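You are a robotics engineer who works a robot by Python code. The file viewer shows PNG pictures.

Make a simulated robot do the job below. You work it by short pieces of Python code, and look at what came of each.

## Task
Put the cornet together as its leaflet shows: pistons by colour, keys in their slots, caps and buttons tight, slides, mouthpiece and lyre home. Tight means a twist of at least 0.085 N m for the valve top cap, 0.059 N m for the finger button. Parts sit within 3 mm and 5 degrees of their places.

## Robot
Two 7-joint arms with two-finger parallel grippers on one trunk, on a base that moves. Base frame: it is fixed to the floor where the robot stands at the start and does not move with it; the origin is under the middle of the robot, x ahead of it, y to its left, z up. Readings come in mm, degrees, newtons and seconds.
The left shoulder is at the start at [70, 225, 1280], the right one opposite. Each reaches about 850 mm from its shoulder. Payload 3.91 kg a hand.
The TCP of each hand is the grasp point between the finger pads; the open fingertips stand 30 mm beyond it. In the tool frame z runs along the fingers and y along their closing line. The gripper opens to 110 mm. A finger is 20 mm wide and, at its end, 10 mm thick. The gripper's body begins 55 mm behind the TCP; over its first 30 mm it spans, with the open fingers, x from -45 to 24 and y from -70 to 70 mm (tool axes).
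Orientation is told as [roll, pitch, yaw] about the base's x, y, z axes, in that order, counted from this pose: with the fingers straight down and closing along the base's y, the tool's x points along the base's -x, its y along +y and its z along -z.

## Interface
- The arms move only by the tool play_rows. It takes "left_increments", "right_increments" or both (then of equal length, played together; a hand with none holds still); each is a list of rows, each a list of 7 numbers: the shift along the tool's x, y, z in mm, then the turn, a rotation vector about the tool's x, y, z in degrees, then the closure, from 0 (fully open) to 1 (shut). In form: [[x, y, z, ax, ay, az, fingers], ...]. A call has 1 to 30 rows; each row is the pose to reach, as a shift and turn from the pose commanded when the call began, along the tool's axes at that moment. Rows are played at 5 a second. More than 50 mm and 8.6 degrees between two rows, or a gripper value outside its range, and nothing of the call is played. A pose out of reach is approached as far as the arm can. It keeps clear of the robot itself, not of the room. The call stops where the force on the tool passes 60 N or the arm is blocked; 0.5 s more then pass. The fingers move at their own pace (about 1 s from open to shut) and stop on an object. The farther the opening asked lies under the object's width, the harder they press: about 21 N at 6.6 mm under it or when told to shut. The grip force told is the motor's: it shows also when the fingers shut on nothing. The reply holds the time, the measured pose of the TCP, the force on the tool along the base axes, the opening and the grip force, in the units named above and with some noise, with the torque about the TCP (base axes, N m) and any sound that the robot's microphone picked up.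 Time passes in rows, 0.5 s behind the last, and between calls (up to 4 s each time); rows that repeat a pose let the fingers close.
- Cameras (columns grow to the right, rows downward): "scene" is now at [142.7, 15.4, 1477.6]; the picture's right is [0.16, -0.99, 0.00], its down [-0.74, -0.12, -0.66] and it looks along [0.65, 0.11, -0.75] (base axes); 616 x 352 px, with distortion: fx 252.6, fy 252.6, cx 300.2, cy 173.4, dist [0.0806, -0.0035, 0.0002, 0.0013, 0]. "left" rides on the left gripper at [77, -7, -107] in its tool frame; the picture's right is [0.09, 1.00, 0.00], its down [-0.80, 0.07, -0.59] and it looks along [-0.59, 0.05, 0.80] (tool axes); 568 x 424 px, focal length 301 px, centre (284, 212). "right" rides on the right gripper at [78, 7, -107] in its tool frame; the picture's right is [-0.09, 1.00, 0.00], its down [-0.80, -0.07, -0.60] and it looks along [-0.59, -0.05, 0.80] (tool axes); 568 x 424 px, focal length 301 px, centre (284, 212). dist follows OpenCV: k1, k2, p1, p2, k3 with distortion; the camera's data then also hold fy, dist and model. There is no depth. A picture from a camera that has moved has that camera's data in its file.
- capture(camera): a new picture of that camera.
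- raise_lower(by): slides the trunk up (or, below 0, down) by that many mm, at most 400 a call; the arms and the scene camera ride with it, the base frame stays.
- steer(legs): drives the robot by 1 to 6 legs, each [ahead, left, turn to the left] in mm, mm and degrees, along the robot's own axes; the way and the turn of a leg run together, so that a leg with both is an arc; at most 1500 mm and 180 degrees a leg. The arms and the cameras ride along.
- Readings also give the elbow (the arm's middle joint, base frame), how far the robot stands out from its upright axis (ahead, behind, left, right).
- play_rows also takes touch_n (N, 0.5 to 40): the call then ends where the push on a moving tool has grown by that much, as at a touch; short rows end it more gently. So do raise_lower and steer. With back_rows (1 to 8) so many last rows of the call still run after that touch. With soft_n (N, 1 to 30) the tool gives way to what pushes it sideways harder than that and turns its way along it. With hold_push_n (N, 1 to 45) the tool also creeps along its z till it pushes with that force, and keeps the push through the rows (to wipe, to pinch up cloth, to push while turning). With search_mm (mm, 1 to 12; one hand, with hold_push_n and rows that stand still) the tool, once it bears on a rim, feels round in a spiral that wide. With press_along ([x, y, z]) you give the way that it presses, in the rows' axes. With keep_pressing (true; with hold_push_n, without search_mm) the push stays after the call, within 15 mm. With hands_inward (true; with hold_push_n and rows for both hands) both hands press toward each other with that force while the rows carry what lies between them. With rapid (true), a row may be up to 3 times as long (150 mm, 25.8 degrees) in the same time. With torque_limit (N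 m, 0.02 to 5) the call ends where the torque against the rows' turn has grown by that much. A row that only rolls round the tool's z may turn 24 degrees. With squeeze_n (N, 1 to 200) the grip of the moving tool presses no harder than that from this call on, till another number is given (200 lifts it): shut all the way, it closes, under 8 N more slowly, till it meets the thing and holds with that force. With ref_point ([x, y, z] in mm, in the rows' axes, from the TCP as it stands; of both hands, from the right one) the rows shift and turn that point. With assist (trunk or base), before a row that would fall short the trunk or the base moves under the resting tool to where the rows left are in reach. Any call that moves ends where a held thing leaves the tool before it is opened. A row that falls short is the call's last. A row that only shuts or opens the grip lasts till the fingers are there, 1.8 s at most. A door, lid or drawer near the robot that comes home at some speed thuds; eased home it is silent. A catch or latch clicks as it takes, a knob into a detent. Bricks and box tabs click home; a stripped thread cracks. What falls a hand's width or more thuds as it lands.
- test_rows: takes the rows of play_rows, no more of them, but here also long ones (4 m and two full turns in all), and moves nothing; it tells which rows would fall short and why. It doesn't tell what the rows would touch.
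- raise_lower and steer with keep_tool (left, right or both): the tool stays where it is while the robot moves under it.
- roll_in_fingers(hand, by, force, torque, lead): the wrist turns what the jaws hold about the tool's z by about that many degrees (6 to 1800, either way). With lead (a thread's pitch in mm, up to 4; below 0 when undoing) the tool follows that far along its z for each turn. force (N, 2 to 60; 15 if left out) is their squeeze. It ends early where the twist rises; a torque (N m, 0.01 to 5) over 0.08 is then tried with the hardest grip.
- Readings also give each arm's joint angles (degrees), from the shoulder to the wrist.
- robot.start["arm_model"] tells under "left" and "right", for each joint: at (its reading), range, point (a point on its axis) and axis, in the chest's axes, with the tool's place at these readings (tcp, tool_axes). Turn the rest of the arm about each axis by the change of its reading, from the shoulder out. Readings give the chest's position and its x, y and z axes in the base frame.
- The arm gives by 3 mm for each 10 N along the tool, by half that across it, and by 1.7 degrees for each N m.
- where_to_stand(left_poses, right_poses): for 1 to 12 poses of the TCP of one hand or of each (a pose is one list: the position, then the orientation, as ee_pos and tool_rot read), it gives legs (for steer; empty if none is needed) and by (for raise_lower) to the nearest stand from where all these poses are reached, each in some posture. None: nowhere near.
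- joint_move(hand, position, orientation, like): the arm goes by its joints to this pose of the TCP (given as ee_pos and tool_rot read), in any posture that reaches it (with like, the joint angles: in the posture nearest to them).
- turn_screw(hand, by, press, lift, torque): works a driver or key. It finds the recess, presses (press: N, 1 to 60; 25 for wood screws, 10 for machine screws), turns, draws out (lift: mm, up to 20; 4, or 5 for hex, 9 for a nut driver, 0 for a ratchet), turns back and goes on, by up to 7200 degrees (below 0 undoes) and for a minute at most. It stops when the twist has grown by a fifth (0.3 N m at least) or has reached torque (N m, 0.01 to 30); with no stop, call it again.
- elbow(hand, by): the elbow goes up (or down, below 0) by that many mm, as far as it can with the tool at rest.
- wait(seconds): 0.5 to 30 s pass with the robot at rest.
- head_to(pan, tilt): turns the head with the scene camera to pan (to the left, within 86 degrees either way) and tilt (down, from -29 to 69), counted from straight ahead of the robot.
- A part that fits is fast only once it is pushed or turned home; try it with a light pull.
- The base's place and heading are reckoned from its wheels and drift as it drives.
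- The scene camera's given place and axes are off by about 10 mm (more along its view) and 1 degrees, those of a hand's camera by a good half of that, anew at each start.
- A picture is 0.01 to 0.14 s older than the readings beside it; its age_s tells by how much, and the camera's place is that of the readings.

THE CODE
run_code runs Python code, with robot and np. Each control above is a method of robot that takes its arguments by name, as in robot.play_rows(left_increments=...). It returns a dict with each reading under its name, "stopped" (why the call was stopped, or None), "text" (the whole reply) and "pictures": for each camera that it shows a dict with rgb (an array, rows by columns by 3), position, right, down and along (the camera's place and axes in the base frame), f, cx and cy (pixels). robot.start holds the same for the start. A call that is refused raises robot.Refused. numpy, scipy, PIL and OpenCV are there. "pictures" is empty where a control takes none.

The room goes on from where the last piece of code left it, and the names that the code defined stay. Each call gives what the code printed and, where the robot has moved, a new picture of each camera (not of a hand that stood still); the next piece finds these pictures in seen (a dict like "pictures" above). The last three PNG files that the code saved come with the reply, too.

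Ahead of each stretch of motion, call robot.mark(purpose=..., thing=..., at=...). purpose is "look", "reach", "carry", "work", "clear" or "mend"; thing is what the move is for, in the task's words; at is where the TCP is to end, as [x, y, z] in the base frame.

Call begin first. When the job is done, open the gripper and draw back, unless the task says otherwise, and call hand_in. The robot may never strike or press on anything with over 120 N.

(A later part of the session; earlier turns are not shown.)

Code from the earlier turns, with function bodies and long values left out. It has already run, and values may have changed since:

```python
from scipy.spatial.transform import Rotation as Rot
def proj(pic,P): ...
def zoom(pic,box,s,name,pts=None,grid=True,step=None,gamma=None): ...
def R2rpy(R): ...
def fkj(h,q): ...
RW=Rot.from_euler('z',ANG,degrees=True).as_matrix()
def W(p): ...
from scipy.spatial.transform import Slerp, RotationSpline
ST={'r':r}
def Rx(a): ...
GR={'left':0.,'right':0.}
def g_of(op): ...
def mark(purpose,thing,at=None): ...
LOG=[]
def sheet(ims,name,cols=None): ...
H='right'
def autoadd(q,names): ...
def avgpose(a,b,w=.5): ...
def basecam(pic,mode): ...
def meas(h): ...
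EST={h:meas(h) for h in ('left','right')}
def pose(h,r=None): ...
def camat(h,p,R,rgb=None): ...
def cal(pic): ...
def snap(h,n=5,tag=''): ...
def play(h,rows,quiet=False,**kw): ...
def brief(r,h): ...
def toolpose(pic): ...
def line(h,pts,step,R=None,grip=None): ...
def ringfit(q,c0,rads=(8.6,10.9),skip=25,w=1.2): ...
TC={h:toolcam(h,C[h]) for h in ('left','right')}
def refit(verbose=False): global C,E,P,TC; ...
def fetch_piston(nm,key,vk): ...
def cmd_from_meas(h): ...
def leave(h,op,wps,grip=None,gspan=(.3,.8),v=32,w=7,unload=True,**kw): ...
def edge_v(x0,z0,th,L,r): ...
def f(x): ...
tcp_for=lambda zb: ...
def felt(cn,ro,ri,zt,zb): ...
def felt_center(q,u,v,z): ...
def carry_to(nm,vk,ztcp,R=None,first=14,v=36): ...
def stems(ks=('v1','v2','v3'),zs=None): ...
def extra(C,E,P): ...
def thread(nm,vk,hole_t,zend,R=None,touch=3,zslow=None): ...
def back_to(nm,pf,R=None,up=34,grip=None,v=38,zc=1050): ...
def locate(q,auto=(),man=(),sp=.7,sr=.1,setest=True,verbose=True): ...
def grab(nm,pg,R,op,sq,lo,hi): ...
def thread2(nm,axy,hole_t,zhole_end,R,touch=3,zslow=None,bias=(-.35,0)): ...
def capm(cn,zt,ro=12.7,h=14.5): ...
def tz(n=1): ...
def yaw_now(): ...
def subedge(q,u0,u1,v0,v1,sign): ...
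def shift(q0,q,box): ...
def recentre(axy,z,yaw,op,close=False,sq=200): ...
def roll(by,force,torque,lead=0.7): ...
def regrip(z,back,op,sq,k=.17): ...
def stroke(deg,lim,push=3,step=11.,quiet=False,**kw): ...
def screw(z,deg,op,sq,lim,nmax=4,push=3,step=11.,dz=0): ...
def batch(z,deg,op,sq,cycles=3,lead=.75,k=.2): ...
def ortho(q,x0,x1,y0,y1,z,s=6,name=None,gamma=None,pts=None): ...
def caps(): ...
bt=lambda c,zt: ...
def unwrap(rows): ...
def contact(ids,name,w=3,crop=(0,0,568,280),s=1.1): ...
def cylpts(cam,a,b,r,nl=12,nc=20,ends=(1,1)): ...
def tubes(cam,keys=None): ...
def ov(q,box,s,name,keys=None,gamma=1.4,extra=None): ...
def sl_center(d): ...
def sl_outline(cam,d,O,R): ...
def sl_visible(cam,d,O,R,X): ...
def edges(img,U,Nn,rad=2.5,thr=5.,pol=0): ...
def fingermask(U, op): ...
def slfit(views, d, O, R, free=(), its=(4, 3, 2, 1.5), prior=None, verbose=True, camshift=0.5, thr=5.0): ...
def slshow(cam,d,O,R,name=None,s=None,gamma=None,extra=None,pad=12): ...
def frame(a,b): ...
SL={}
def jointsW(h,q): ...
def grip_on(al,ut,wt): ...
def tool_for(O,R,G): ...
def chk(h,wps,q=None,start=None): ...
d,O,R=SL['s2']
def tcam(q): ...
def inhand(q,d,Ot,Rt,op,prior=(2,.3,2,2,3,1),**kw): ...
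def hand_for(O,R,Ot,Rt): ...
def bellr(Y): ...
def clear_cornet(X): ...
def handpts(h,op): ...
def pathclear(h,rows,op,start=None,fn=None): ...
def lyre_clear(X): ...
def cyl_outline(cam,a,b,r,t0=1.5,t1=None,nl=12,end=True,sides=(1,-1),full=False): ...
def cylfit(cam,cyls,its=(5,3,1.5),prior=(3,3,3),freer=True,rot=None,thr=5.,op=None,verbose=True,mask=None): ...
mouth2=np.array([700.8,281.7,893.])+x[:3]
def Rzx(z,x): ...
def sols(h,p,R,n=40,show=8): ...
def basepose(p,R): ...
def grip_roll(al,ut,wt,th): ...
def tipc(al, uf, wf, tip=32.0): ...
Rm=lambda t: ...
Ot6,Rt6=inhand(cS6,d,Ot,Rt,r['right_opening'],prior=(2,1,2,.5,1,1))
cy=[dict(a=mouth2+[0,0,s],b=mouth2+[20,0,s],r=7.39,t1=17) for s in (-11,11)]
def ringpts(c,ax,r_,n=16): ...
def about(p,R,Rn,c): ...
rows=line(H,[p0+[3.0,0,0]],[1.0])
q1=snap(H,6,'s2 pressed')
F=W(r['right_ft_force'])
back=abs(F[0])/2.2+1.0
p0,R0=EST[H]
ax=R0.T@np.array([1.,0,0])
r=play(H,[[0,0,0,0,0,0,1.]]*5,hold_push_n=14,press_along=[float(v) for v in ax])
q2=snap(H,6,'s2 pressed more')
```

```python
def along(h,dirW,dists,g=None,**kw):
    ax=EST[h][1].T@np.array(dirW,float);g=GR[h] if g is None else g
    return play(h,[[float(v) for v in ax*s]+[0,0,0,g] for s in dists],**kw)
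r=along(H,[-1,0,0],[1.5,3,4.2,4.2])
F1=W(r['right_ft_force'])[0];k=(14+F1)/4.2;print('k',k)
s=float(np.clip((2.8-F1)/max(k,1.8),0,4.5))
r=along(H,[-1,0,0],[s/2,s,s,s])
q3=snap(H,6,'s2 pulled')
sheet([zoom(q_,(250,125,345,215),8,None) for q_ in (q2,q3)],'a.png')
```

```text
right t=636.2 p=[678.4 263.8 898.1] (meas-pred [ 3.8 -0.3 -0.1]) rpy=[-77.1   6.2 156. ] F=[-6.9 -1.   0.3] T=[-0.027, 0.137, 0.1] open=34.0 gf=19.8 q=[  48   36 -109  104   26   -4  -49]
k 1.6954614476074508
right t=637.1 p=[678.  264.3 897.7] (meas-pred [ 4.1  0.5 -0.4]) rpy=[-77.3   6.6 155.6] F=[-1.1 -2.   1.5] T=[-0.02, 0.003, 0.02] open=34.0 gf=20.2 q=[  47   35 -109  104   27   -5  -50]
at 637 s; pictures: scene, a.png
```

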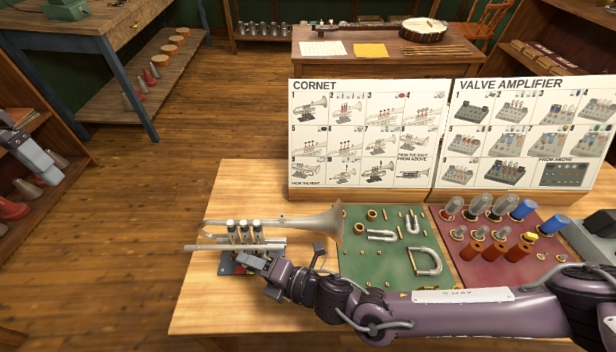

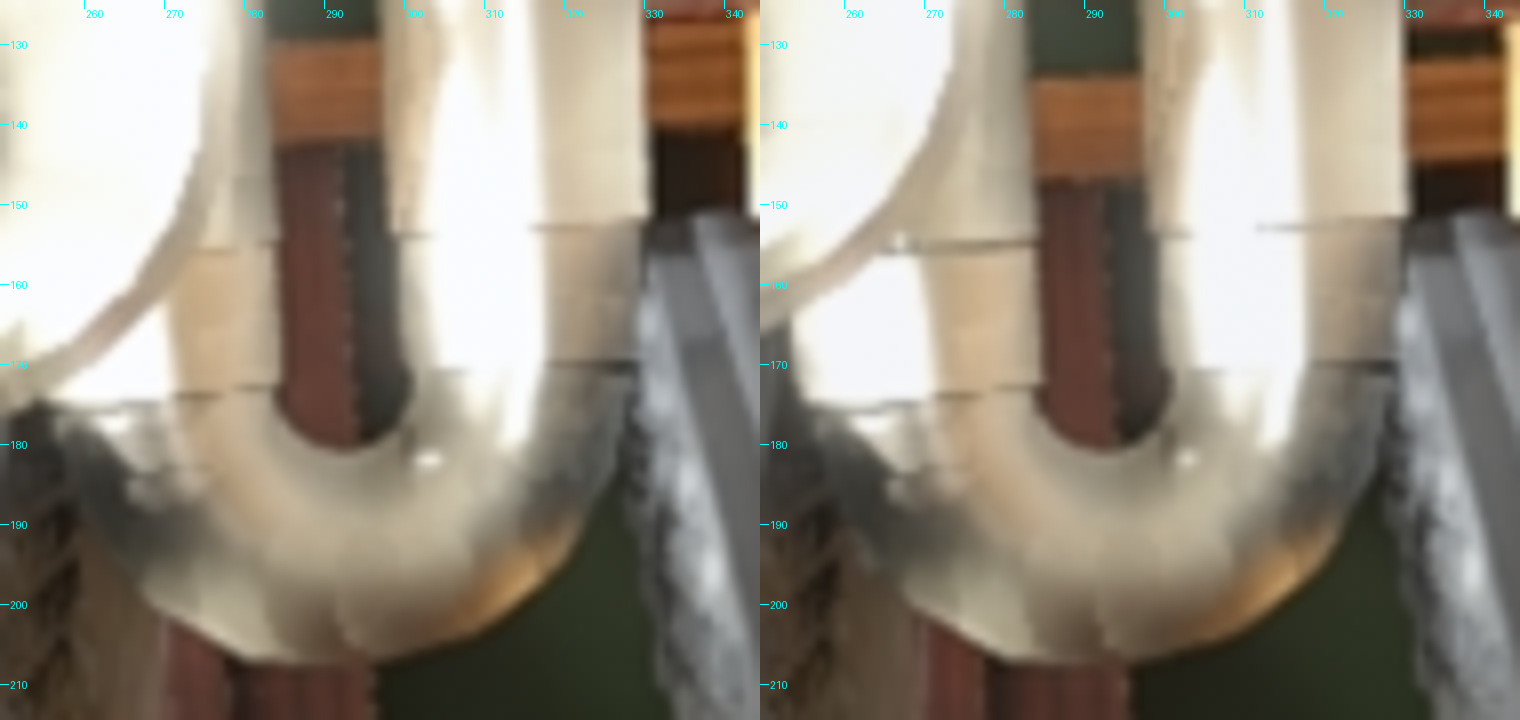

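```python
r=along(H,[-1,0,0],[1.3,2.5,2.5,2.5]);print(r.get('right_mean force'))
q4=snap(H,6,'s2 pulled')
sheet([zoom(q_,(250,125,345,215),8,None) for q_ in (q3,q4)],'a.png')
```

```text
right t=638.4 p=[675.4 264.3 897.8] (meas-pred [-0.5  0.3  0.5]) rpy=[-77.2   6.6 155.6] F=[ 0.5 -0.3 -0.5] T=[-0.072, 0.053, 0.04] open=34.0 gf=20.3 q=[  47   36 -109  104   27   -5  -51]
[0.34, 0.38, -0.04]
at 638 s; pictures: scene, right, a.png
```

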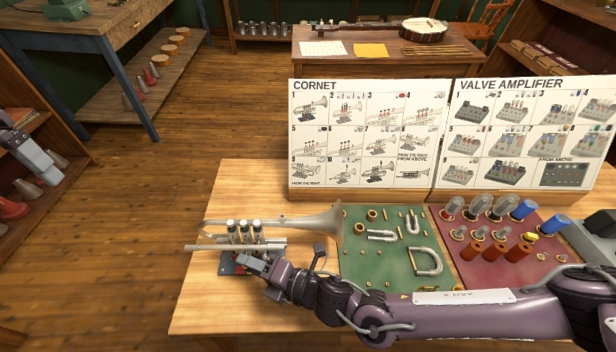

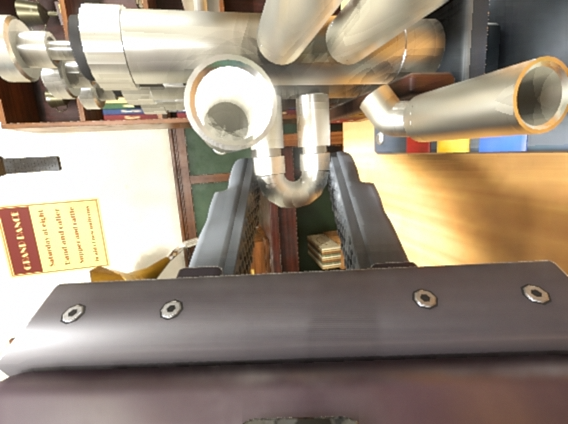

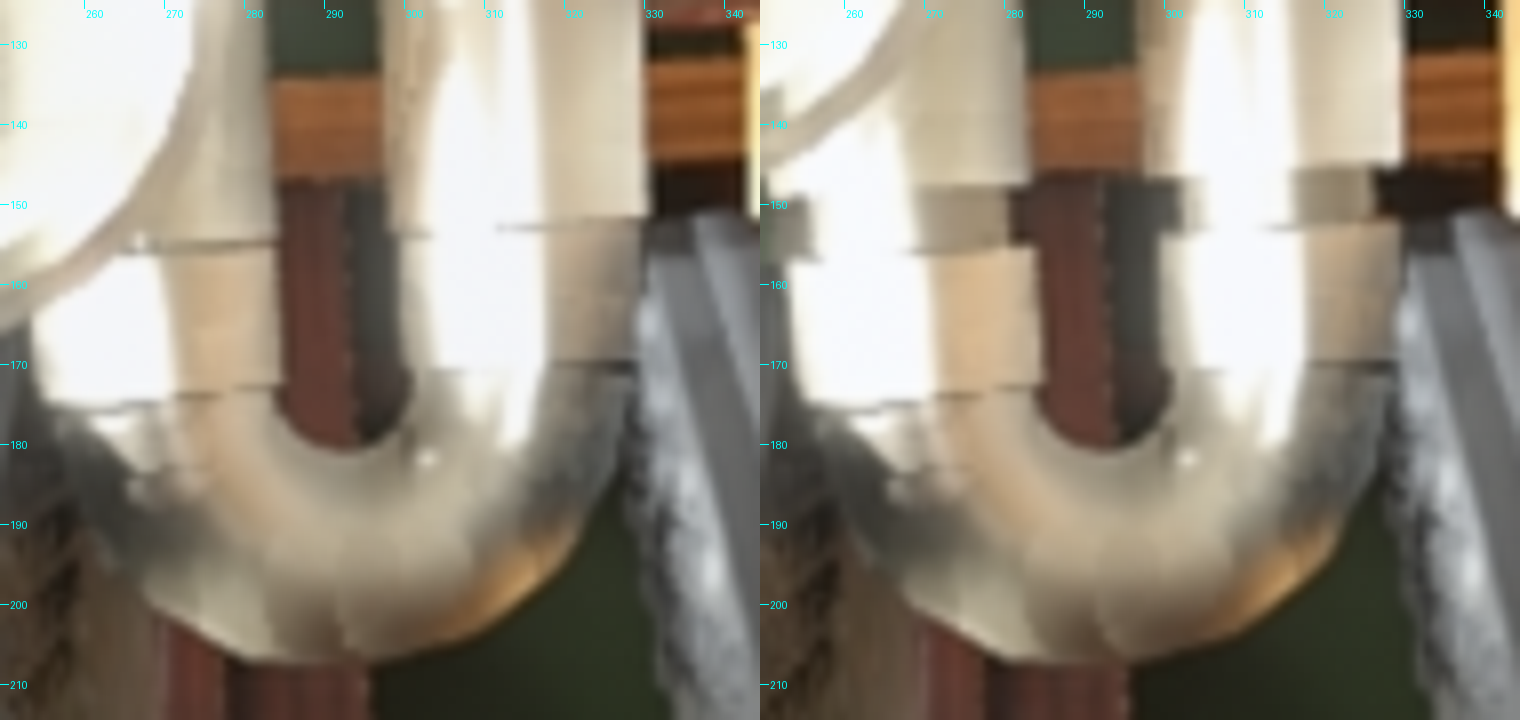

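```python
def gap2(q):
    # dark gap between tube and sleeve beside the lower leg, in mm
    g=q['rgb'].astype(float).mean(2);col=g[140:162,327:329].mean(1);hi=np.median(np.r_[col[:3],col[-5:]]);lo=35.
    return round(float(np.clip((hi-col)/(hi-lo),0,1)[2:-4].sum()/2.15),2)
print([gap2(q_) for q_ in (q1,q2,q3,q4)])
mark('work','second valve slide',EST[H][0]+[3,0,0])
ims=[]
for s in (1.5,0.8,0.8,0.8,1.0):
    r=along(H,[1,0,0],[s,s,s,s],quiet=True);q_=snap(H,4,'s2 step');ims.append(zoom(q_,(295,135,340,175),8,None))
    print(s,'F',W(r['right_mean force']).round(2),'gap',gap2(q_),r['time'],[l for l in r['text'].split('\n') if 'sound' in l or 'heard' in l])
sheet(ims,'a.png',5)
```

```text
[0.07, 0.0, 0.0, 2.64]
1.5 F [-0.54  0.13 -0.48] gap 0.09 639.3 []
0.8 F [-1.    1.81 -0.74] gap 0.0 640.2 []
0.8 F [-2.54  0.78 -0.28] gap 0.0 641.1 []
0.8 F [-4.06  0.07  1.48] gap 0.0 642.0 []
1.0 F [-4.61 -0.5   1.69] gap 0.0 642.9 []
at 643 s; pictures: scene, right, a.png
```

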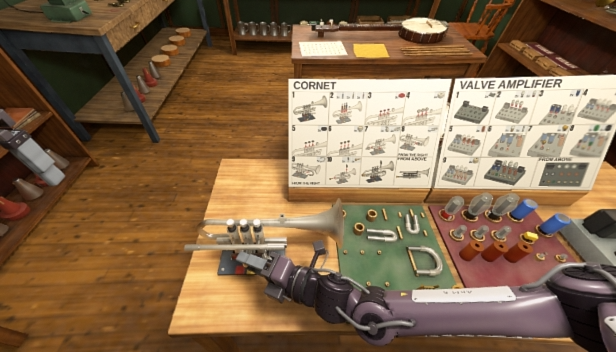

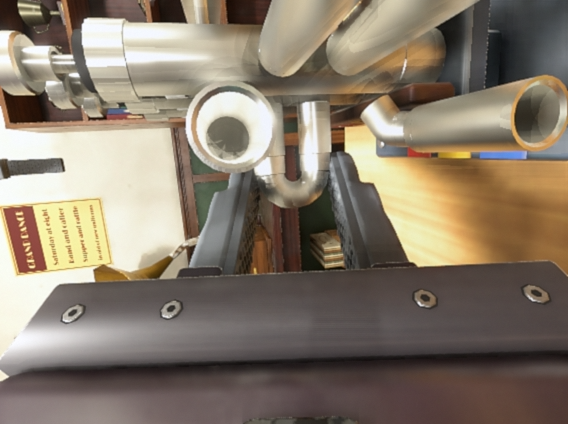

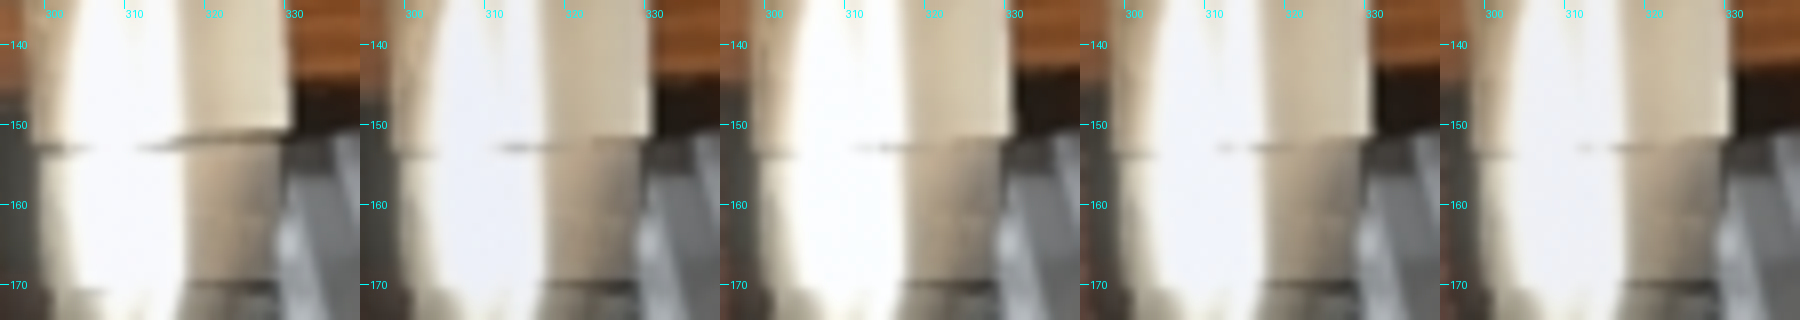

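```python
mark('work','second valve slide',EST[H][0]-[21,0,0])
r=along(H,[-1,0,0],[3,7,12,17,21,23.5],squeeze_n=12)
cS7=snap(H,8,'s2 clear')
Ot7,Rt7=inhand(cS7,d,Ot6-Rt6[:,0],Rt6,r['right_opening'],prior=(2,1,1,.5,1,1))
cam=cal(cS7)
x,X=cylfit(cam,cy,prior=(3,3,3),freer=False,its=(6,3,2,1.5))
pe,Re=EST[H];tips=pe+Re@Ot7;print('tips',tips,'mouth',mouth2+x[:3],'dir',Re@Rt7[:,0],Re@Rt7[:,1])
cL=snap('left',12,'left sees s2')
a_=zoom(cS7,(225,35,360,215),5,None,pts=np.vstack([proj(cam,X),proj(TC[H],sl_outline(tcam(cS7),d,Ot7,Rt7)[0])]))
b_=zoom(cL,(0,10,45,55),20,None,step=2,gamma=1.6);sheet([a_,b_],'a.png')
```

```text
right t=644.4 p=[656.1 263.6 898.2] (meas-pred [ 2.5 -1.6 -1.3]) rpy=[-77.4   6.3 155.6] F=[-0.5 -0.2 -0.2] T=[0.0, 0.0, 0.0] open=33.6 gf=13.7 q=[  45   36 -110  106   28   -6  -53]
O [26.64  0.02 33.22] a [0.905, 0.003, 0.426] b [0.106, -0.97, -0.219] {'S': 22.0, 'Li': 16.0, 'Lo': 8.0, 'ri': 5.62, 'ro': 7.08, 'rb': 6.38} n [53] med 0.23 sh [[-0.0, -0.0, 0.0]]
shift [-1.6  -0.23 -0.07] dr 0.00 rot [ 0. -0.  0.] n 59 med 0.17
tips [694.34 281.84 893.87] mouth [699.41 281.75 894.1 ] dir [1. 0. 0.] [-0. -0.  1.]
at 644 s; pictures: scene, right, a.png
```

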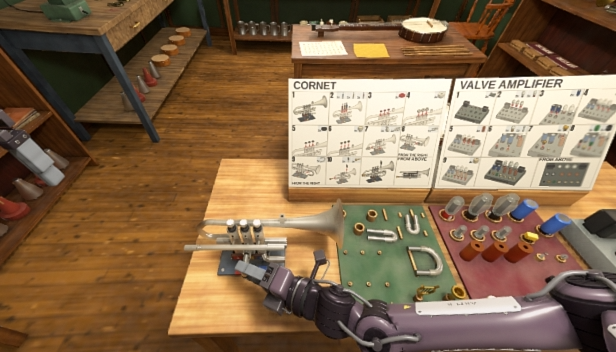

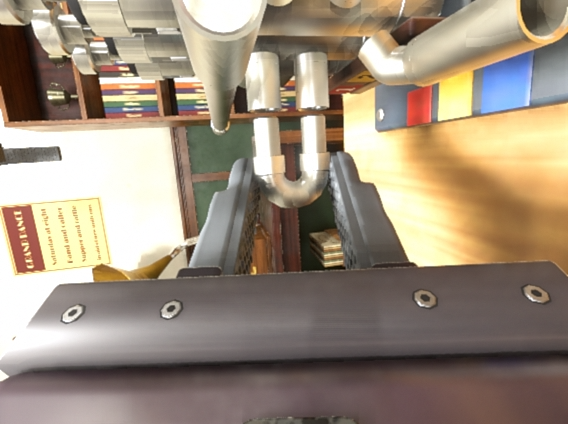

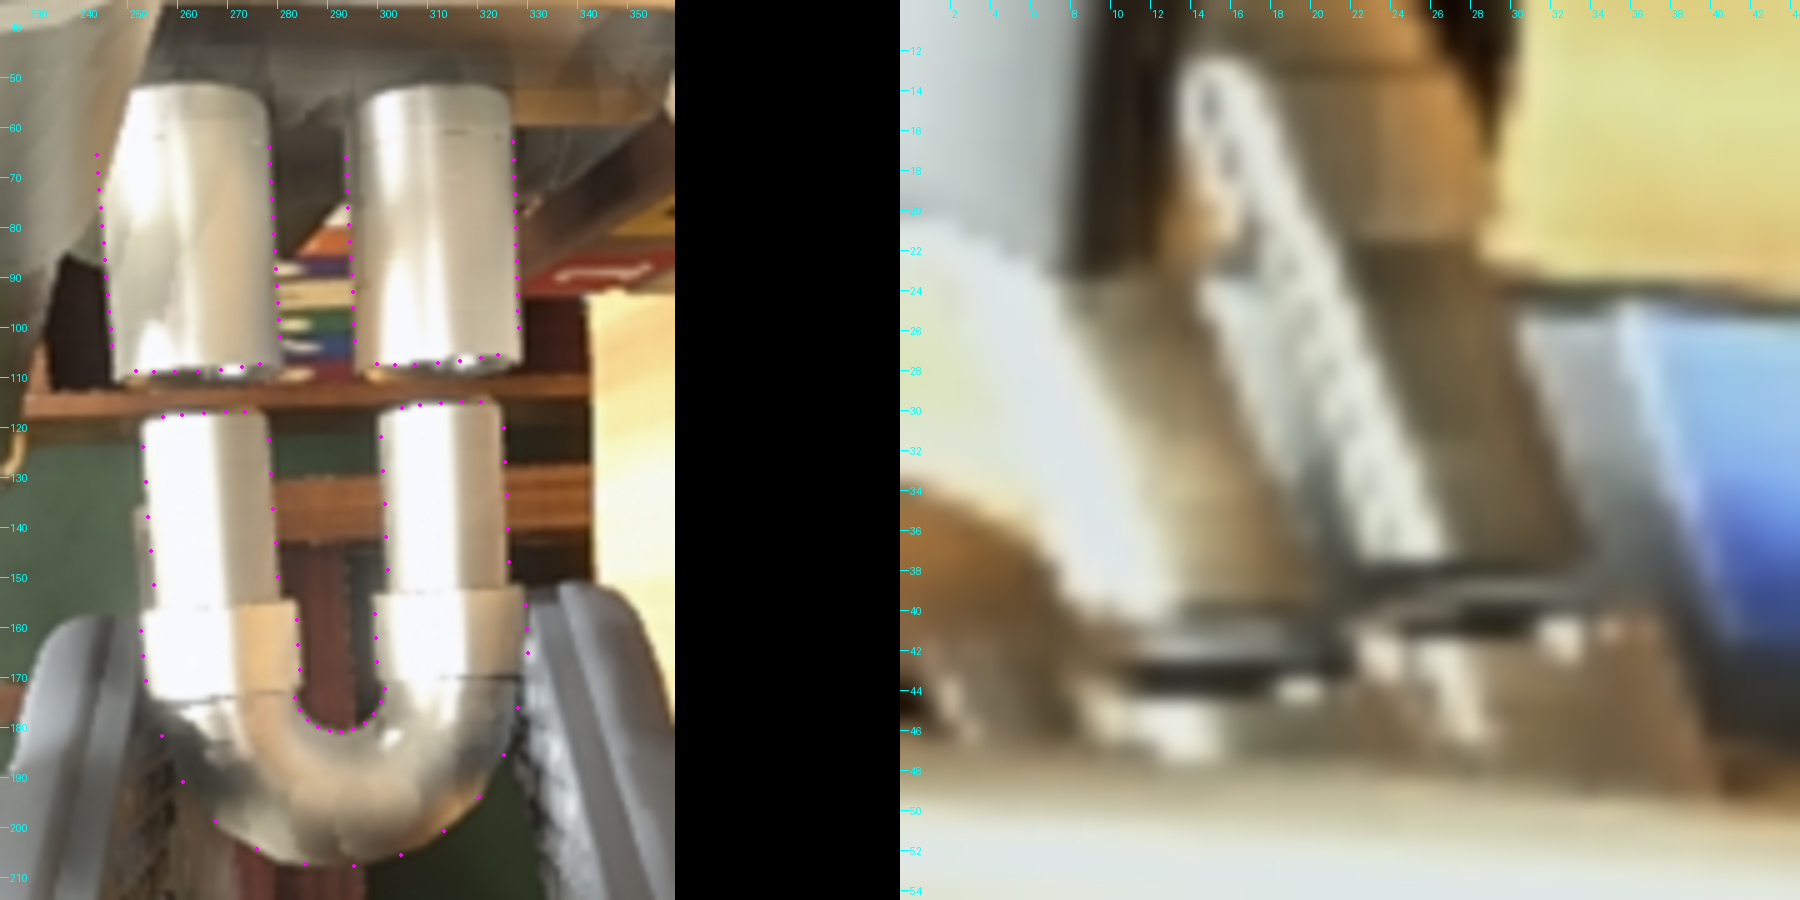

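```python
mark('work','second valve slide',EST[H][0]+[20,0,0])
r=along(H,[1,0,0],[1.5,3,4.5,6,8.5,11,13.5,15.5,15.5,15.5],touch_n=5)
q_=snap(H,4,'s2 step');ims=[zoom(q_,(262,135,340,175),6,None)];print('gap',gap2(q_),r.get('right_mean force'))
if not r['stopped']:
  for s in (1.5,1.2,1.2,1.5,2.0):
    r=along(H,[1,0,0],[s,s,s,s],quiet=True,squeeze_n=22);q_=snap(H,4,'s2 step');ims.append(zoom(q_,(262,135,340,175),6,None))
    print(s,'F',W(r['right_mean force']).round(2),'gap',gap2(q_),r['time'],r['right_opening'])
sheet(ims,'a.png',3)
```

```text
right t=646.3 p=[663.9 263.8 897.9] (meas-pred [-7.7  0.3 -0.2]) rpy=[-77.1   6.  155.7] F=[0.1 0.6 0. ] T=[-0.074, -0.018, -0.02] open=33.6 gf=13.0 q=[  46   36 -109  106   27   -5  -52]
    stopped in row 7 (right hand): the force on the tool changed by as much as was asked; the commanded pose now lies on the row's line, as far along as the tool got
   STOPPED: stopped in row 7 (right hand): the force on the tool changed by as much as was asked; the commanded pose now lies on the row's line, as far along as the tool got
gap 4.44 None
at 646 s; pictures: scene, right, a.png
```

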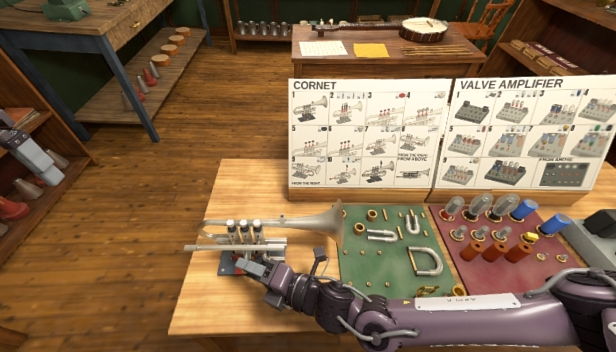

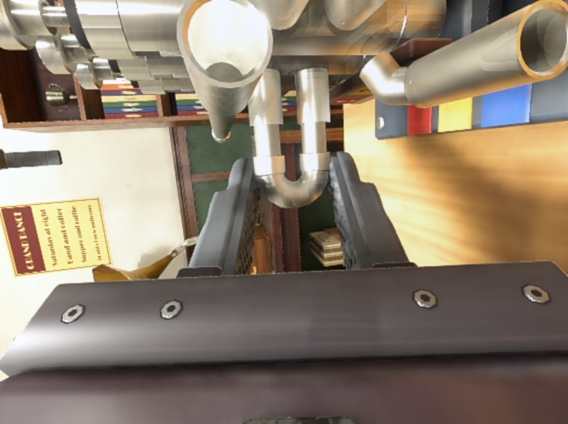

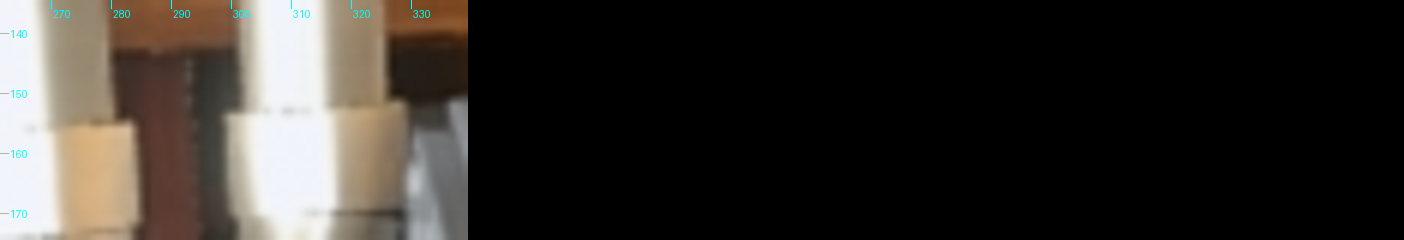

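```python
p0,R0=EST[H];c=p0+R0@Ot7
Rn=Rx(-3.0)@R0;p1=about(p0,R0,Rn,c)
rows=line(H,[p1,p1+[3,0,0],p1+[9.5,0,0]],[.8,1.5,2.2],R=Rn);print(len(rows))
r=play(H,rows+[rows[-1]]*2,touch_n=7)
q_=snap(H,4,'s2 step');ims=[zoom(q_,(262,115,340,175),6,None)];print('gap',gap2(q_),r.get('right_mean force'))
sheet(ims,'a.png',1)
```

```text
7
right t=648.2 p=[673.  263.9 899. ] (meas-pred [-1.4 -0.8  0.3]) rpy=[-74.5   7.2 155.9] F=[-0.6  0.1 -0.8] T=[0.015, 0.028, 0.01] open=33.6 gf=13.1 q=[  48   36 -109  106   24   -8  -51]
gap 3.3 [-0.06, 0.18, -0.49]
at 648 s; pictures: scene, right, a.png
```

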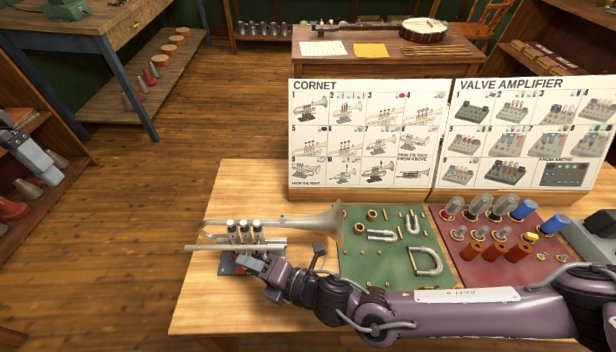

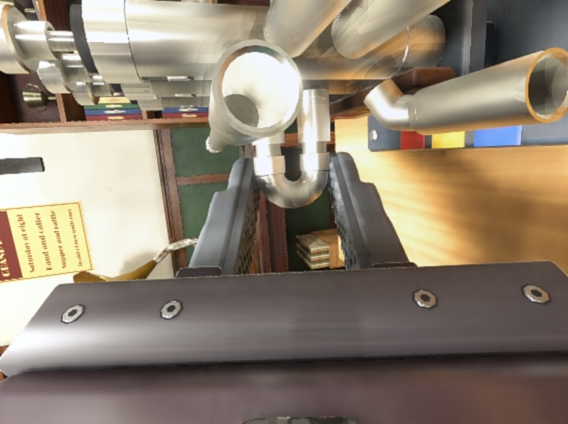

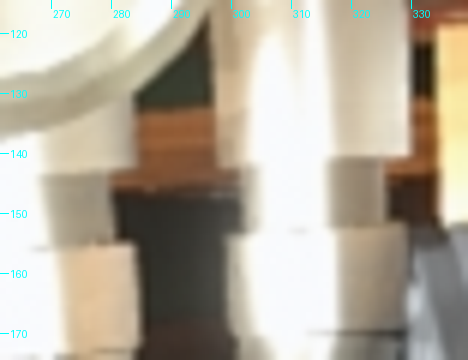

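```python
ims=[]
for s in (3.2,1.2,1.0,1.0,1.2,1.5,2.0):
    r=along(H,[1,0,0],[s,s,s,s],quiet=True);q_=snap(H,4,'s2 step');ims.append(zoom(q_,(272,138,340,172),6.5,None))
    F=W(r['right_mean force']);print(s,'F',F.round(2),'gap',gap2(q_),r['time'],r['right_opening'])
    if F[0]<-7.5: break
sheet(ims,'a.png',4)
```

```text
3.2 F [-0.39  0.19 -1.08] gap 0.5 649.1 33.6
1.2 F [-0.94  1.96 -1.06] gap 0.14 650.0 33.6
1.0 F [-1.26  2.5   0.11] gap 0.0 650.9 33.6
1.0 F [-3.9   0.3  -0.52] gap 0.0 651.8 33.6
1.2 F [-4.94  0.09  0.08] gap 0.0 652.7 33.6
1.5 F [-7.22 -0.66  0.04] gap 0.0 653.6 33.6
2.0 F [-11.55  -1.36   0.72] gap 0.0 654.5 33.6
at 655 s; pictures: scene, right, a.png
```

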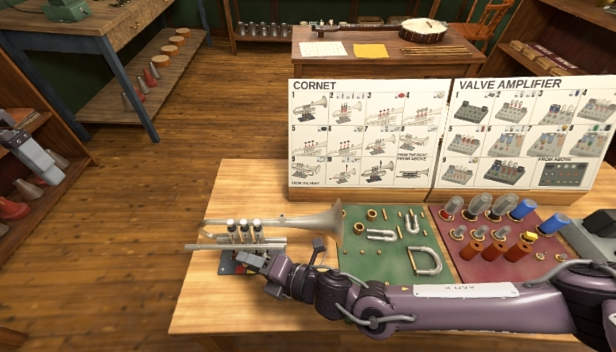

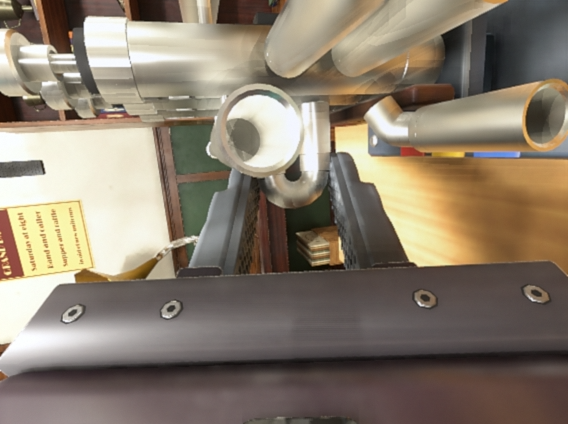

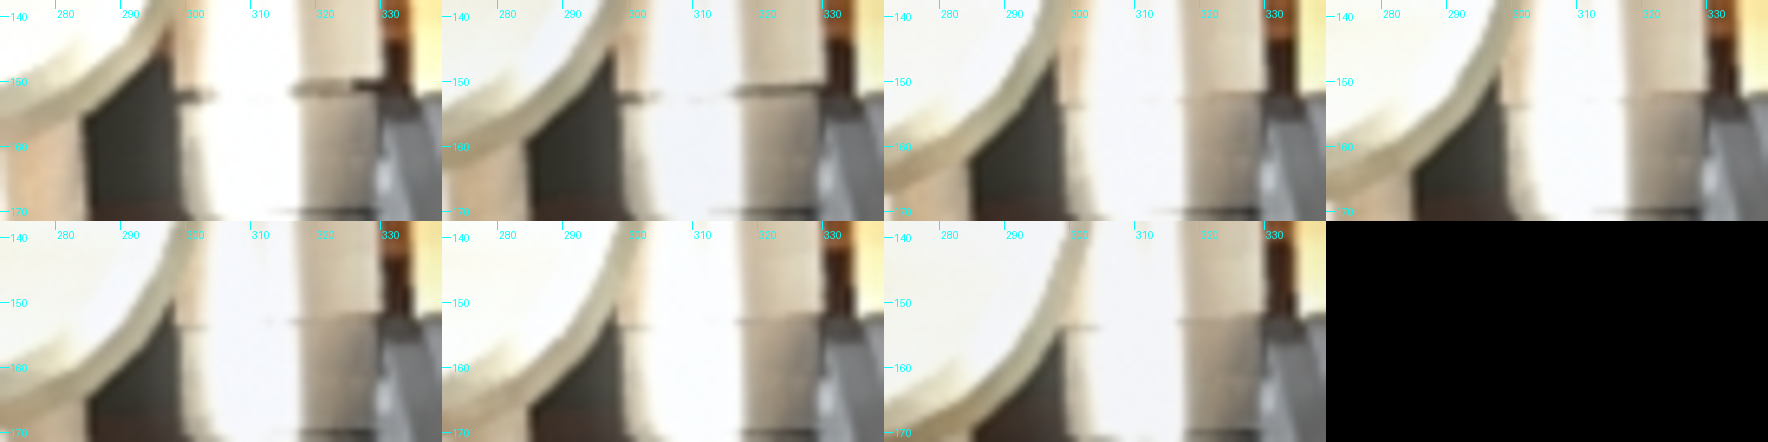

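```python
ims=[]
for s in (5.3,1.1,0.9,0.8,0.8):
    r=along(H,[-1,0,0],[s/2,s,s,s,s] if s>2 else [s]*4,quiet=True);q_=snap(H,4,'s2 step');ims.append(zoom(q_,(272,138,340,172),6.5,None))
    F=W(r['right_mean force']);gp=gap2(q_);print(s,'F',F.round(2),'gap',gp,r['time'],r['right_opening'])
    if F[0]>1.0 or gp>.12: break
sheet(ims,'a.png',4)
```

```text
5.3 F [-2.76  0.49 -0.37] gap 0.0 655.6 33.6
1.1 F [-0.79  2.2  -1.18] gap 0.0 656.5 33.6
0.9 F [ 0.61  1.24 -0.98] gap 0.09 657.4 33.6
0.8 F [ 0.51  1.19 -0.62] gap 1.43 658.3 33.6
at 658 s; pictures: scene, a.png
```

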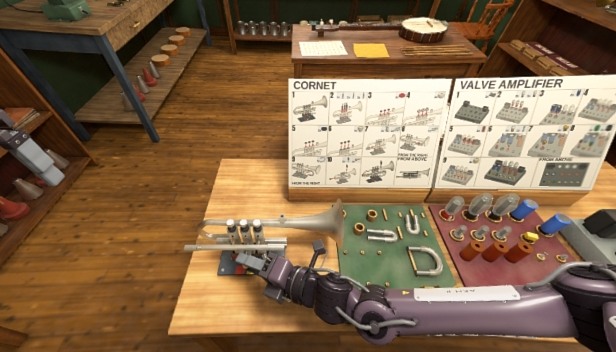

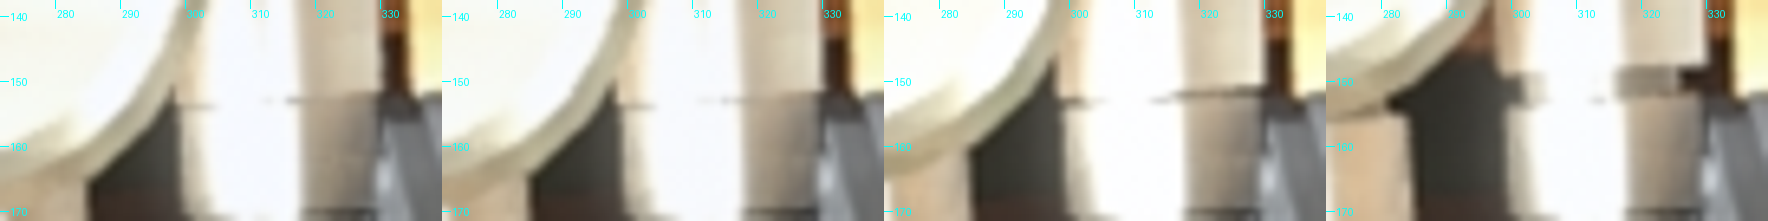

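```python
r=along(H,[1,0,0],[1.5,3,4,4,4]);q_=snap(H,4,'s2 home');print('gap',gap2(q_),W(r['right_mean force']))
p0,R0=EST[H];F=W(r['right_mean force'])
if gap2(q_)==0 and F[0]<-1.5:
    un=R0.T@np.array([-(abs(F[0])-1.2)/1.85,0,0]);g=g_of(39)
    mark('clear','second valve slide',p0-35*R0[:,2])
    rows=[[float(v) for v in un]+[0,0,0,1.],[float(v) for v in un]+[0,0,0,g]]+[[float(v) for v in un+R0.T@np.array([-1.5,0,0])*min(k,1)+[0,0,-s]]+[0,0,0,g] for k,s in ((.7,3),(1,10),(1,20),(1,32))]
    r=play(H,rows)
    cS8=snap(H,6,'s2 released')
    zoom(cS8,(215,60,370,200),6,'z.png')
```

```text
right t=659.4 p=[679.7 263.7 899.4] (meas-pred [-1.1  0.5 -0.9]) rpy=[-74.6   7.4 156.1] F=[-3.2 -0.3  0.1] T=[-0.033, 0.046, 0.06] open=33.6 gf=13.4 q=[  48   36 -108  106   23   -8  -50]
gap 0.0 [-3.1  -0.61 -0.02]
right t=661.5 p=[664.  236.4 907.7] (meas-pred [ 1.6  2.1 -0.2]) rpy=[-74.6   7.4 156. ] F=[ 0.2 -0.   0.5] T=[0.002, 0.01, 0.0] open=44.3 gf=0.1 q=[  48   42 -109  111   24   -7  -52]
at 662 s; pictures: scene, right, z.png
```

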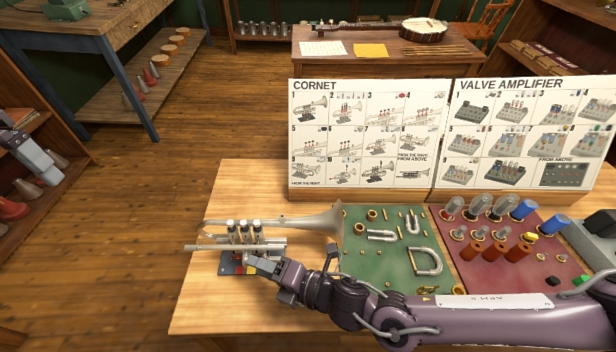

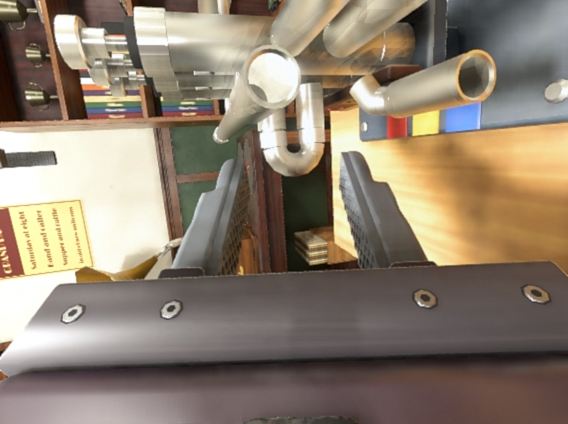

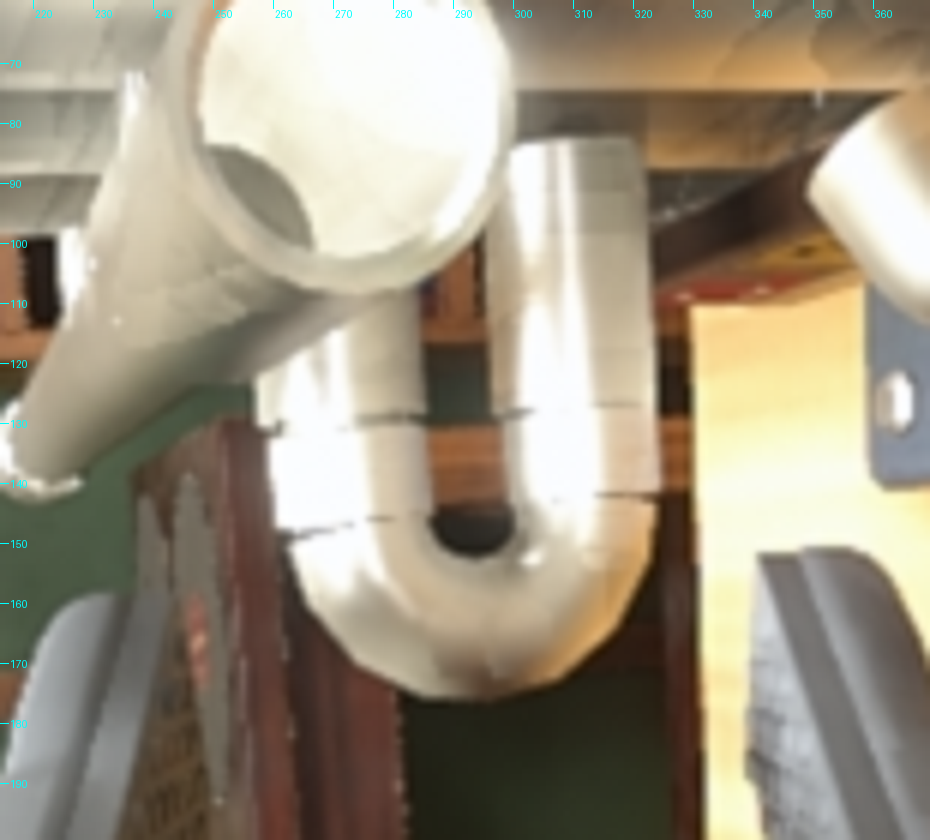

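```python
d1,O1,R1s=SL['s1'];d1.update(S=22,Li=28,Lo=11.5,ri=5.62,ro=7.08,rb=6.38)
G1=grip_on(100,15,-8.5)
pg1,Rg1=tool_for(O1,R1s,G1);print(pg1,R2rpy(Rg1))
fp=np.array([pg1+Rg1@[x_,s*y_,32] for s in (1,-1) for x_ in (-10,0,10) for y_ in (21,30)]);print(fp[:,2].min())
ims=[ortho(LOG[i],790,900,-225,-120,818.5,8,None,pts=fp) for i in (63,102)]
sheet(ims,'a.png')
# hand-over poses
for yawl in (-45,-60):
    a_=np.array([np.cos(np.radians(yawl)),np.sin(np.radians(yawl)),0]);Rho=frame(a_,np.cross([0,0,1],a_));Oho=np.array([660,200,1030.])
    pr,Rr=tool_for(Oho,Rho,G1);print('right',pr,R2rpy(Rr));sols(H,pr,Rr,n=25,show=2)
    for sx in (1,-1):
        Rl=Rzx(a_,sx*Rho[:,1]);print('left cam side',Rl[:,0]);sols('left',Oho-a_*63,Rl,n=30,show=3)
```

```text
[ 846.85 -163.42  843.19] [  4.32   1.25 173.21]
808.8115580787974
right [ 653.08  206.92 1051.04] [  0. -10. 135.]
[ 653.  207. 1051.] 4
   margin 24 [129, 6, -123, 112, -40, 32, 64] [[600, -73, 1458], [647, 163, 1304], [676, 184, 1238]]
   margin 23 [131, 5, -124, 112, -38, 32, 64] [[597, -70, 1462], [646, 162, 1304], [676, 184, 1238]]
left cam side [ 0.71  0.71 -0.  ]
[ 615.  245. 1030.] 13
   margin 7 [-49, -5, 12, 137, -57, 6, -88] [[150, 370, 1063], [428, 431, 1038], [481, 379, 1030]]
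   margin 6 [17, 74, -92, 138, 44, 8, -61] [[391, 675, 1179], [425, 428, 1040], [481, 379, 1030]]
   margin 6 [4, 74, -78, 138, 40, 9, -62] [[373, 675, 1174], [425, 427, 1040], [481, 379, 1030]]
left cam side [-0.71 -0.71  0.  ]
[ 615.  245. 1030.] 6
   margin 7 [59, 67, -139, 137, 61, 5, 123] [[466, 662, 1196], [426, 429, 1035], [481, 379, 1030]]
   margin 6 [30, 74, -106, 138, 48, 8, 120] [[409, 674, 1183], [425, 428, 1039], [481, 379, 1030]]
   margin 6 [-51, 6, 7, 138, -45, 8, 95] [[144, 427, 1072], [428, 431, 1041], [481, 379, 1030]]
right [ 655.1   208.48 1051.04] [  0. -10. 120.]
[ 655.  208. 1051.] 3
   margin 29 [124, 10, -118, 112, -47, 27, 76] [[613, -91, 1437], [645, 161, 1306], [671, 180, 1238]]
   margin 6 [99, 15, -92, 108, -78, 13, 64] [[653, -118, 1321], [661, 168, 1311], [672, 180, 1238]]
left cam side [ 0.87  0.5  -0.  ]
[ 628.  255. 1030.] 15
   margin 13 [-33, 5, 19, 130, -71, 10, -76] [[216, 422, 1014], [494, 482, 1043], [533, 419, 1030]]
   margin 11 [54, 80, -118, 133, 33, 19, -46] [[414, 684, 1227], [483, 472, 1048], [534, 419, 1030]]
   margin 11 [51, 80, -114, 133, 32, 19, -47] [[411, 684, 1225], [483, 472, 1048], [534, 419, 1030]]
left cam side [-0.87 -0.5   0.  ]
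[ 628.  255. 1030.] 8
   margin 11 [42, 81, -104, 133, 31, 20, 133] [[404, 685, 1221], [483, 472, 1049], [533, 419, 1030]]
   margin 11 [-41, 41, 2, 133, -29, 20, 115] [[229, 588, 1090], [489, 475, 1053], [533, 419, 1030]]
   margin 11 [29, 81, -91, 133, 28, 20, 132] [[395, 685, 1217], [483, 472, 1049], [534, 419, 1030]]
at 662 s; pictures: a.png
```

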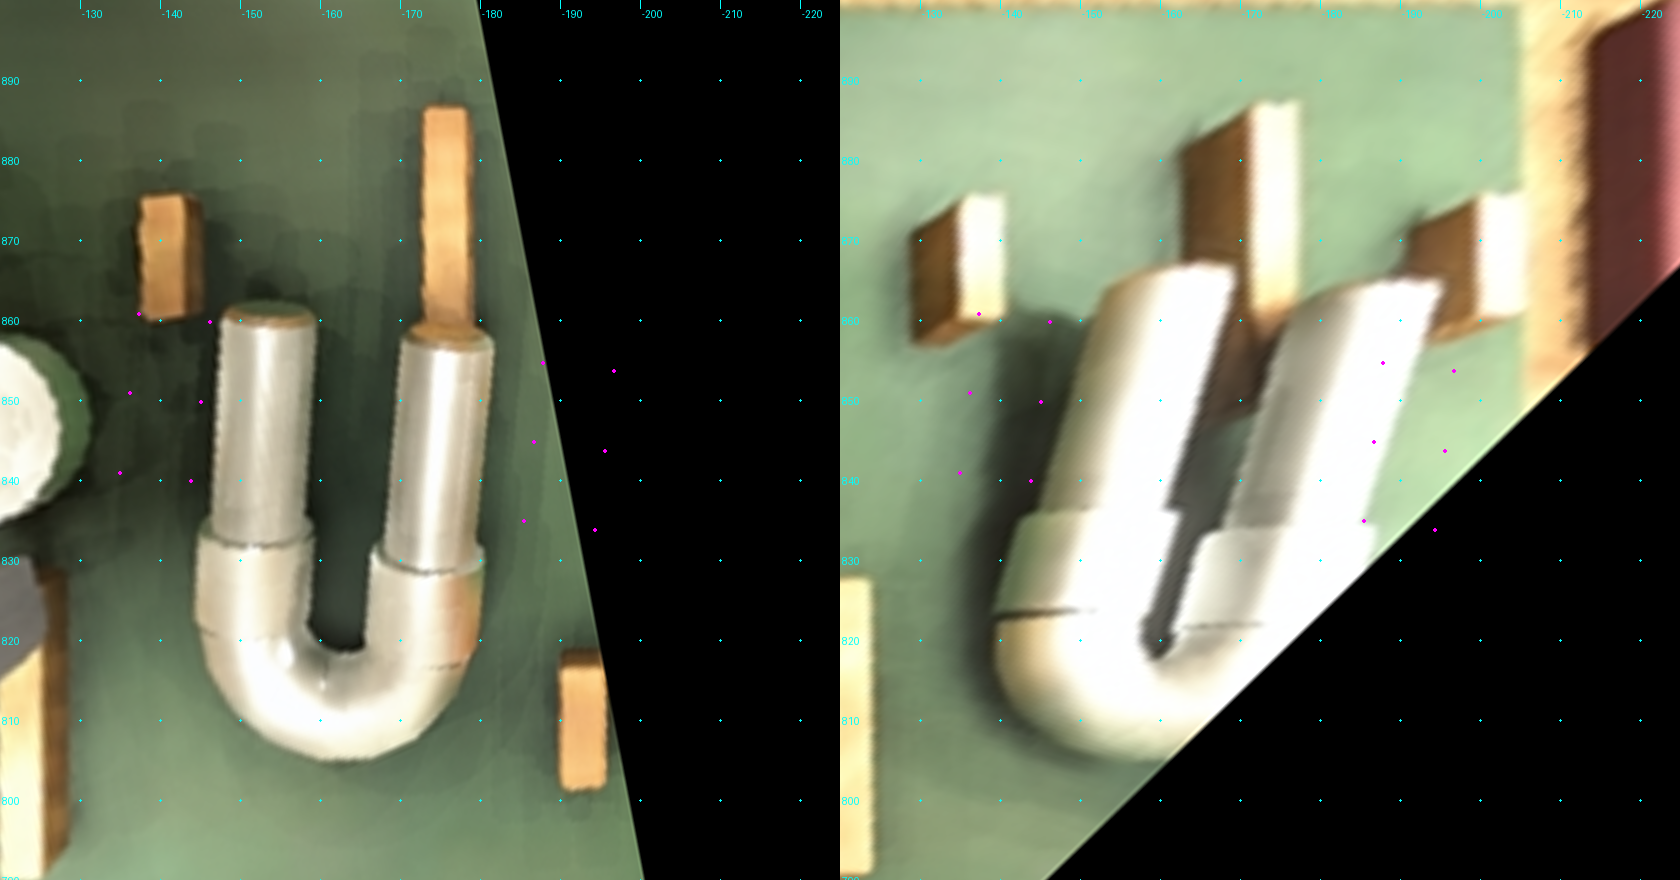

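```python
HL='left'
G1=grip_on(95,17.5,-5.0)
yawl=-75;a_=np.array([np.cos(np.radians(yawl)),np.sin(np.radians(yawl)),0]);Rho=frame(a_,np.cross([0,0,1],a_));Oho=np.array([645,150,1010.])
Rl=Rzx(a_,Rho[:,1]);pl_=Oho-a_*(33+30);pl0=pl_-a_*55
qs=sols(HL,pl0,Rl,n=60,show=8)
qL=np.array(ST['r']['left_joint angles'])
def fkW(h,q):
    r=ST['r'];C_=np.array(r['chest axes']).T;t,Rc,Pj,J=fkj(h,q);return W(C_@t+np.array(r['chest position'])),RW.T@C_@Rc
def jpath(h,q0,q1,op=30,show=True):
    hp=handpts(h,op);out={}
    for t in np.linspace(0,1,21):
        q=q0+(q1-q0)*t;p,R=fkW(h,q)
        if show and int(round(t*20))%4==0: print('  ',p.round(),R[:,2].round(2),jointsW(h,q)[3].round())
        for k,X in hp.items(): out[k]=min(out.get(k,1e9),round(float(clear_cornet(p+X@R.T).min())))
    print(out)
qt=[q for q in qs if q[2]<-70][0];print(qt.round());jpath(HL,qL,qt)
Rins=Rzx([0,-1,0],[0,0,1])
chk(HL,[(pl_,Rl),(pl_-a_*40,Rl),([650,420,1000],Slerp([0,1],Rot.from_matrix([Rl,Rins]))(.5).as_matrix()),([725,495,920],Rins),([732,486,894],Rins),([732,388,894],Rins)],q=qt,start=(pl0,Rl));
```

```text
[ 614.  264. 1010.] 34
   margin 21 [-29, 30, 9, 123, -63, 26, -73] [[255, 545, 1040], [539, 510, 1042], [565, 448, 1010]]
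   margin 20 [-31, 42, 3, 124, -48, 31, -68] [[264, 593, 1075], [535, 506, 1046], [565, 448, 1010]]
   margin 18 [67, 79, -126, 126, 24, 35, -43] [[424, 683, 1236], [519, 499, 1039], [565, 448, 1010]]
   margin 18 [66, 79, -125, 126, 23, 35, -43] [[423, 684, 1235], [519, 499, 1039], [565, 448, 1010]]
   margin 18 [61, 80, -119, 126, 22, 35, -44] [[418, 684, 1233], [519, 499, 1040], [565, 448, 1010]]
   margin 18 [54, 80, -112, 126, 20, 35, -44] [[413, 685, 1229], [519, 499, 1040], [565, 448, 1010]]
   margin 18 [46, 81, -103, 126, 18, 35, -45] [[407, 685, 1226], [520, 499, 1041], [565, 448, 1010]]
   margin 18 [50, 81, -107, 126, 19, 35, -45] [[410, 685, 1228], [519, 499, 1041], [565, 447, 1010]]
[  67.   79. -126.  126.   24.   35.  -43.]
   [ 696.  580. 1183.] [ 0. -0. -1.] [ 400.  610. 1479.]
   [ 680.  596. 1103.] [ 0.12 -0.29 -0.95] [ 356.  650. 1430.]
   [ 673.  543. 1029.] [ 0.23 -0.58 -0.78] [ 337.  677. 1369.]
   [668. 445. 989.] [ 0.29 -0.8  -0.52] [ 344.  690. 1308.]
   [650. 340. 989.] [ 0.29 -0.93 -0.23] [ 376.  692. 1260.]
   [ 614.  264. 1010.] [ 0.26 -0.97 -0.  ] [ 424.  683. 1236.]
{'body': 75, 'motor': 135, 'cam': 37, 'wrist': 82, 'fing': 42}
[ 629.  211. 1010.] [  90.    0. -165.] q [  65.   68. -123.  125.   27.   25.  -41.] err 0.1 worst 0.1
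       [[472, 665, 1212], [539, 454, 1031], [579, 394, 1010]]
[ 618.  249. 1010.] [  90.    0. -165.] q [  66.   76. -125.  126.   25.   32.  -43.] err 0.1 worst 0.1
       [[438, 679, 1229], [524, 487, 1037], [569, 433, 1010]]
[ 650  420 1000] [  94.   45. -169.] q [  70.   84. -125.  102.   33.   69.  -69.] err 0.1 worst 0.1
       [[402, 689, 1248], [558, 628, 1017], [625, 608, 990]]
code162:19: UserWarning: Gimbal lock detected. Setting third angle to zero since it is not possible to uniquely determine all angles.
  q=ikpath(h,[w_],q=q,start=st);st=(np.array(w_[0],float),w_[1]);print('      ',jointsW(h,q)[3:6].round().astype(int).tolist())
[725 495 920] [-90.  90.   0.] q [ 31.  55. -76.  51.  57. 100. -80.] err 0.0 worst 0.3
       [[464, 627, 1118], [652, 672, 908], [725, 685, 920]]
[732 486 894] [-90.  90.   0.] q [ 31.  50. -75.  43.  54. 102. -84.] err 0.1 worst 0.1
       [[476, 607, 1099], [659, 661, 886], [732, 676, 894]]
[732 388 894] [-90.  90.   0.] q [  47.   46. -112.   52.   78.   75.  -72.] err 0.2 worst 0.2
       [[518, 595, 1118], [663, 598, 872], [732, 578, 894]]
at 662 s; pictures: none, as the robot has not moved
```

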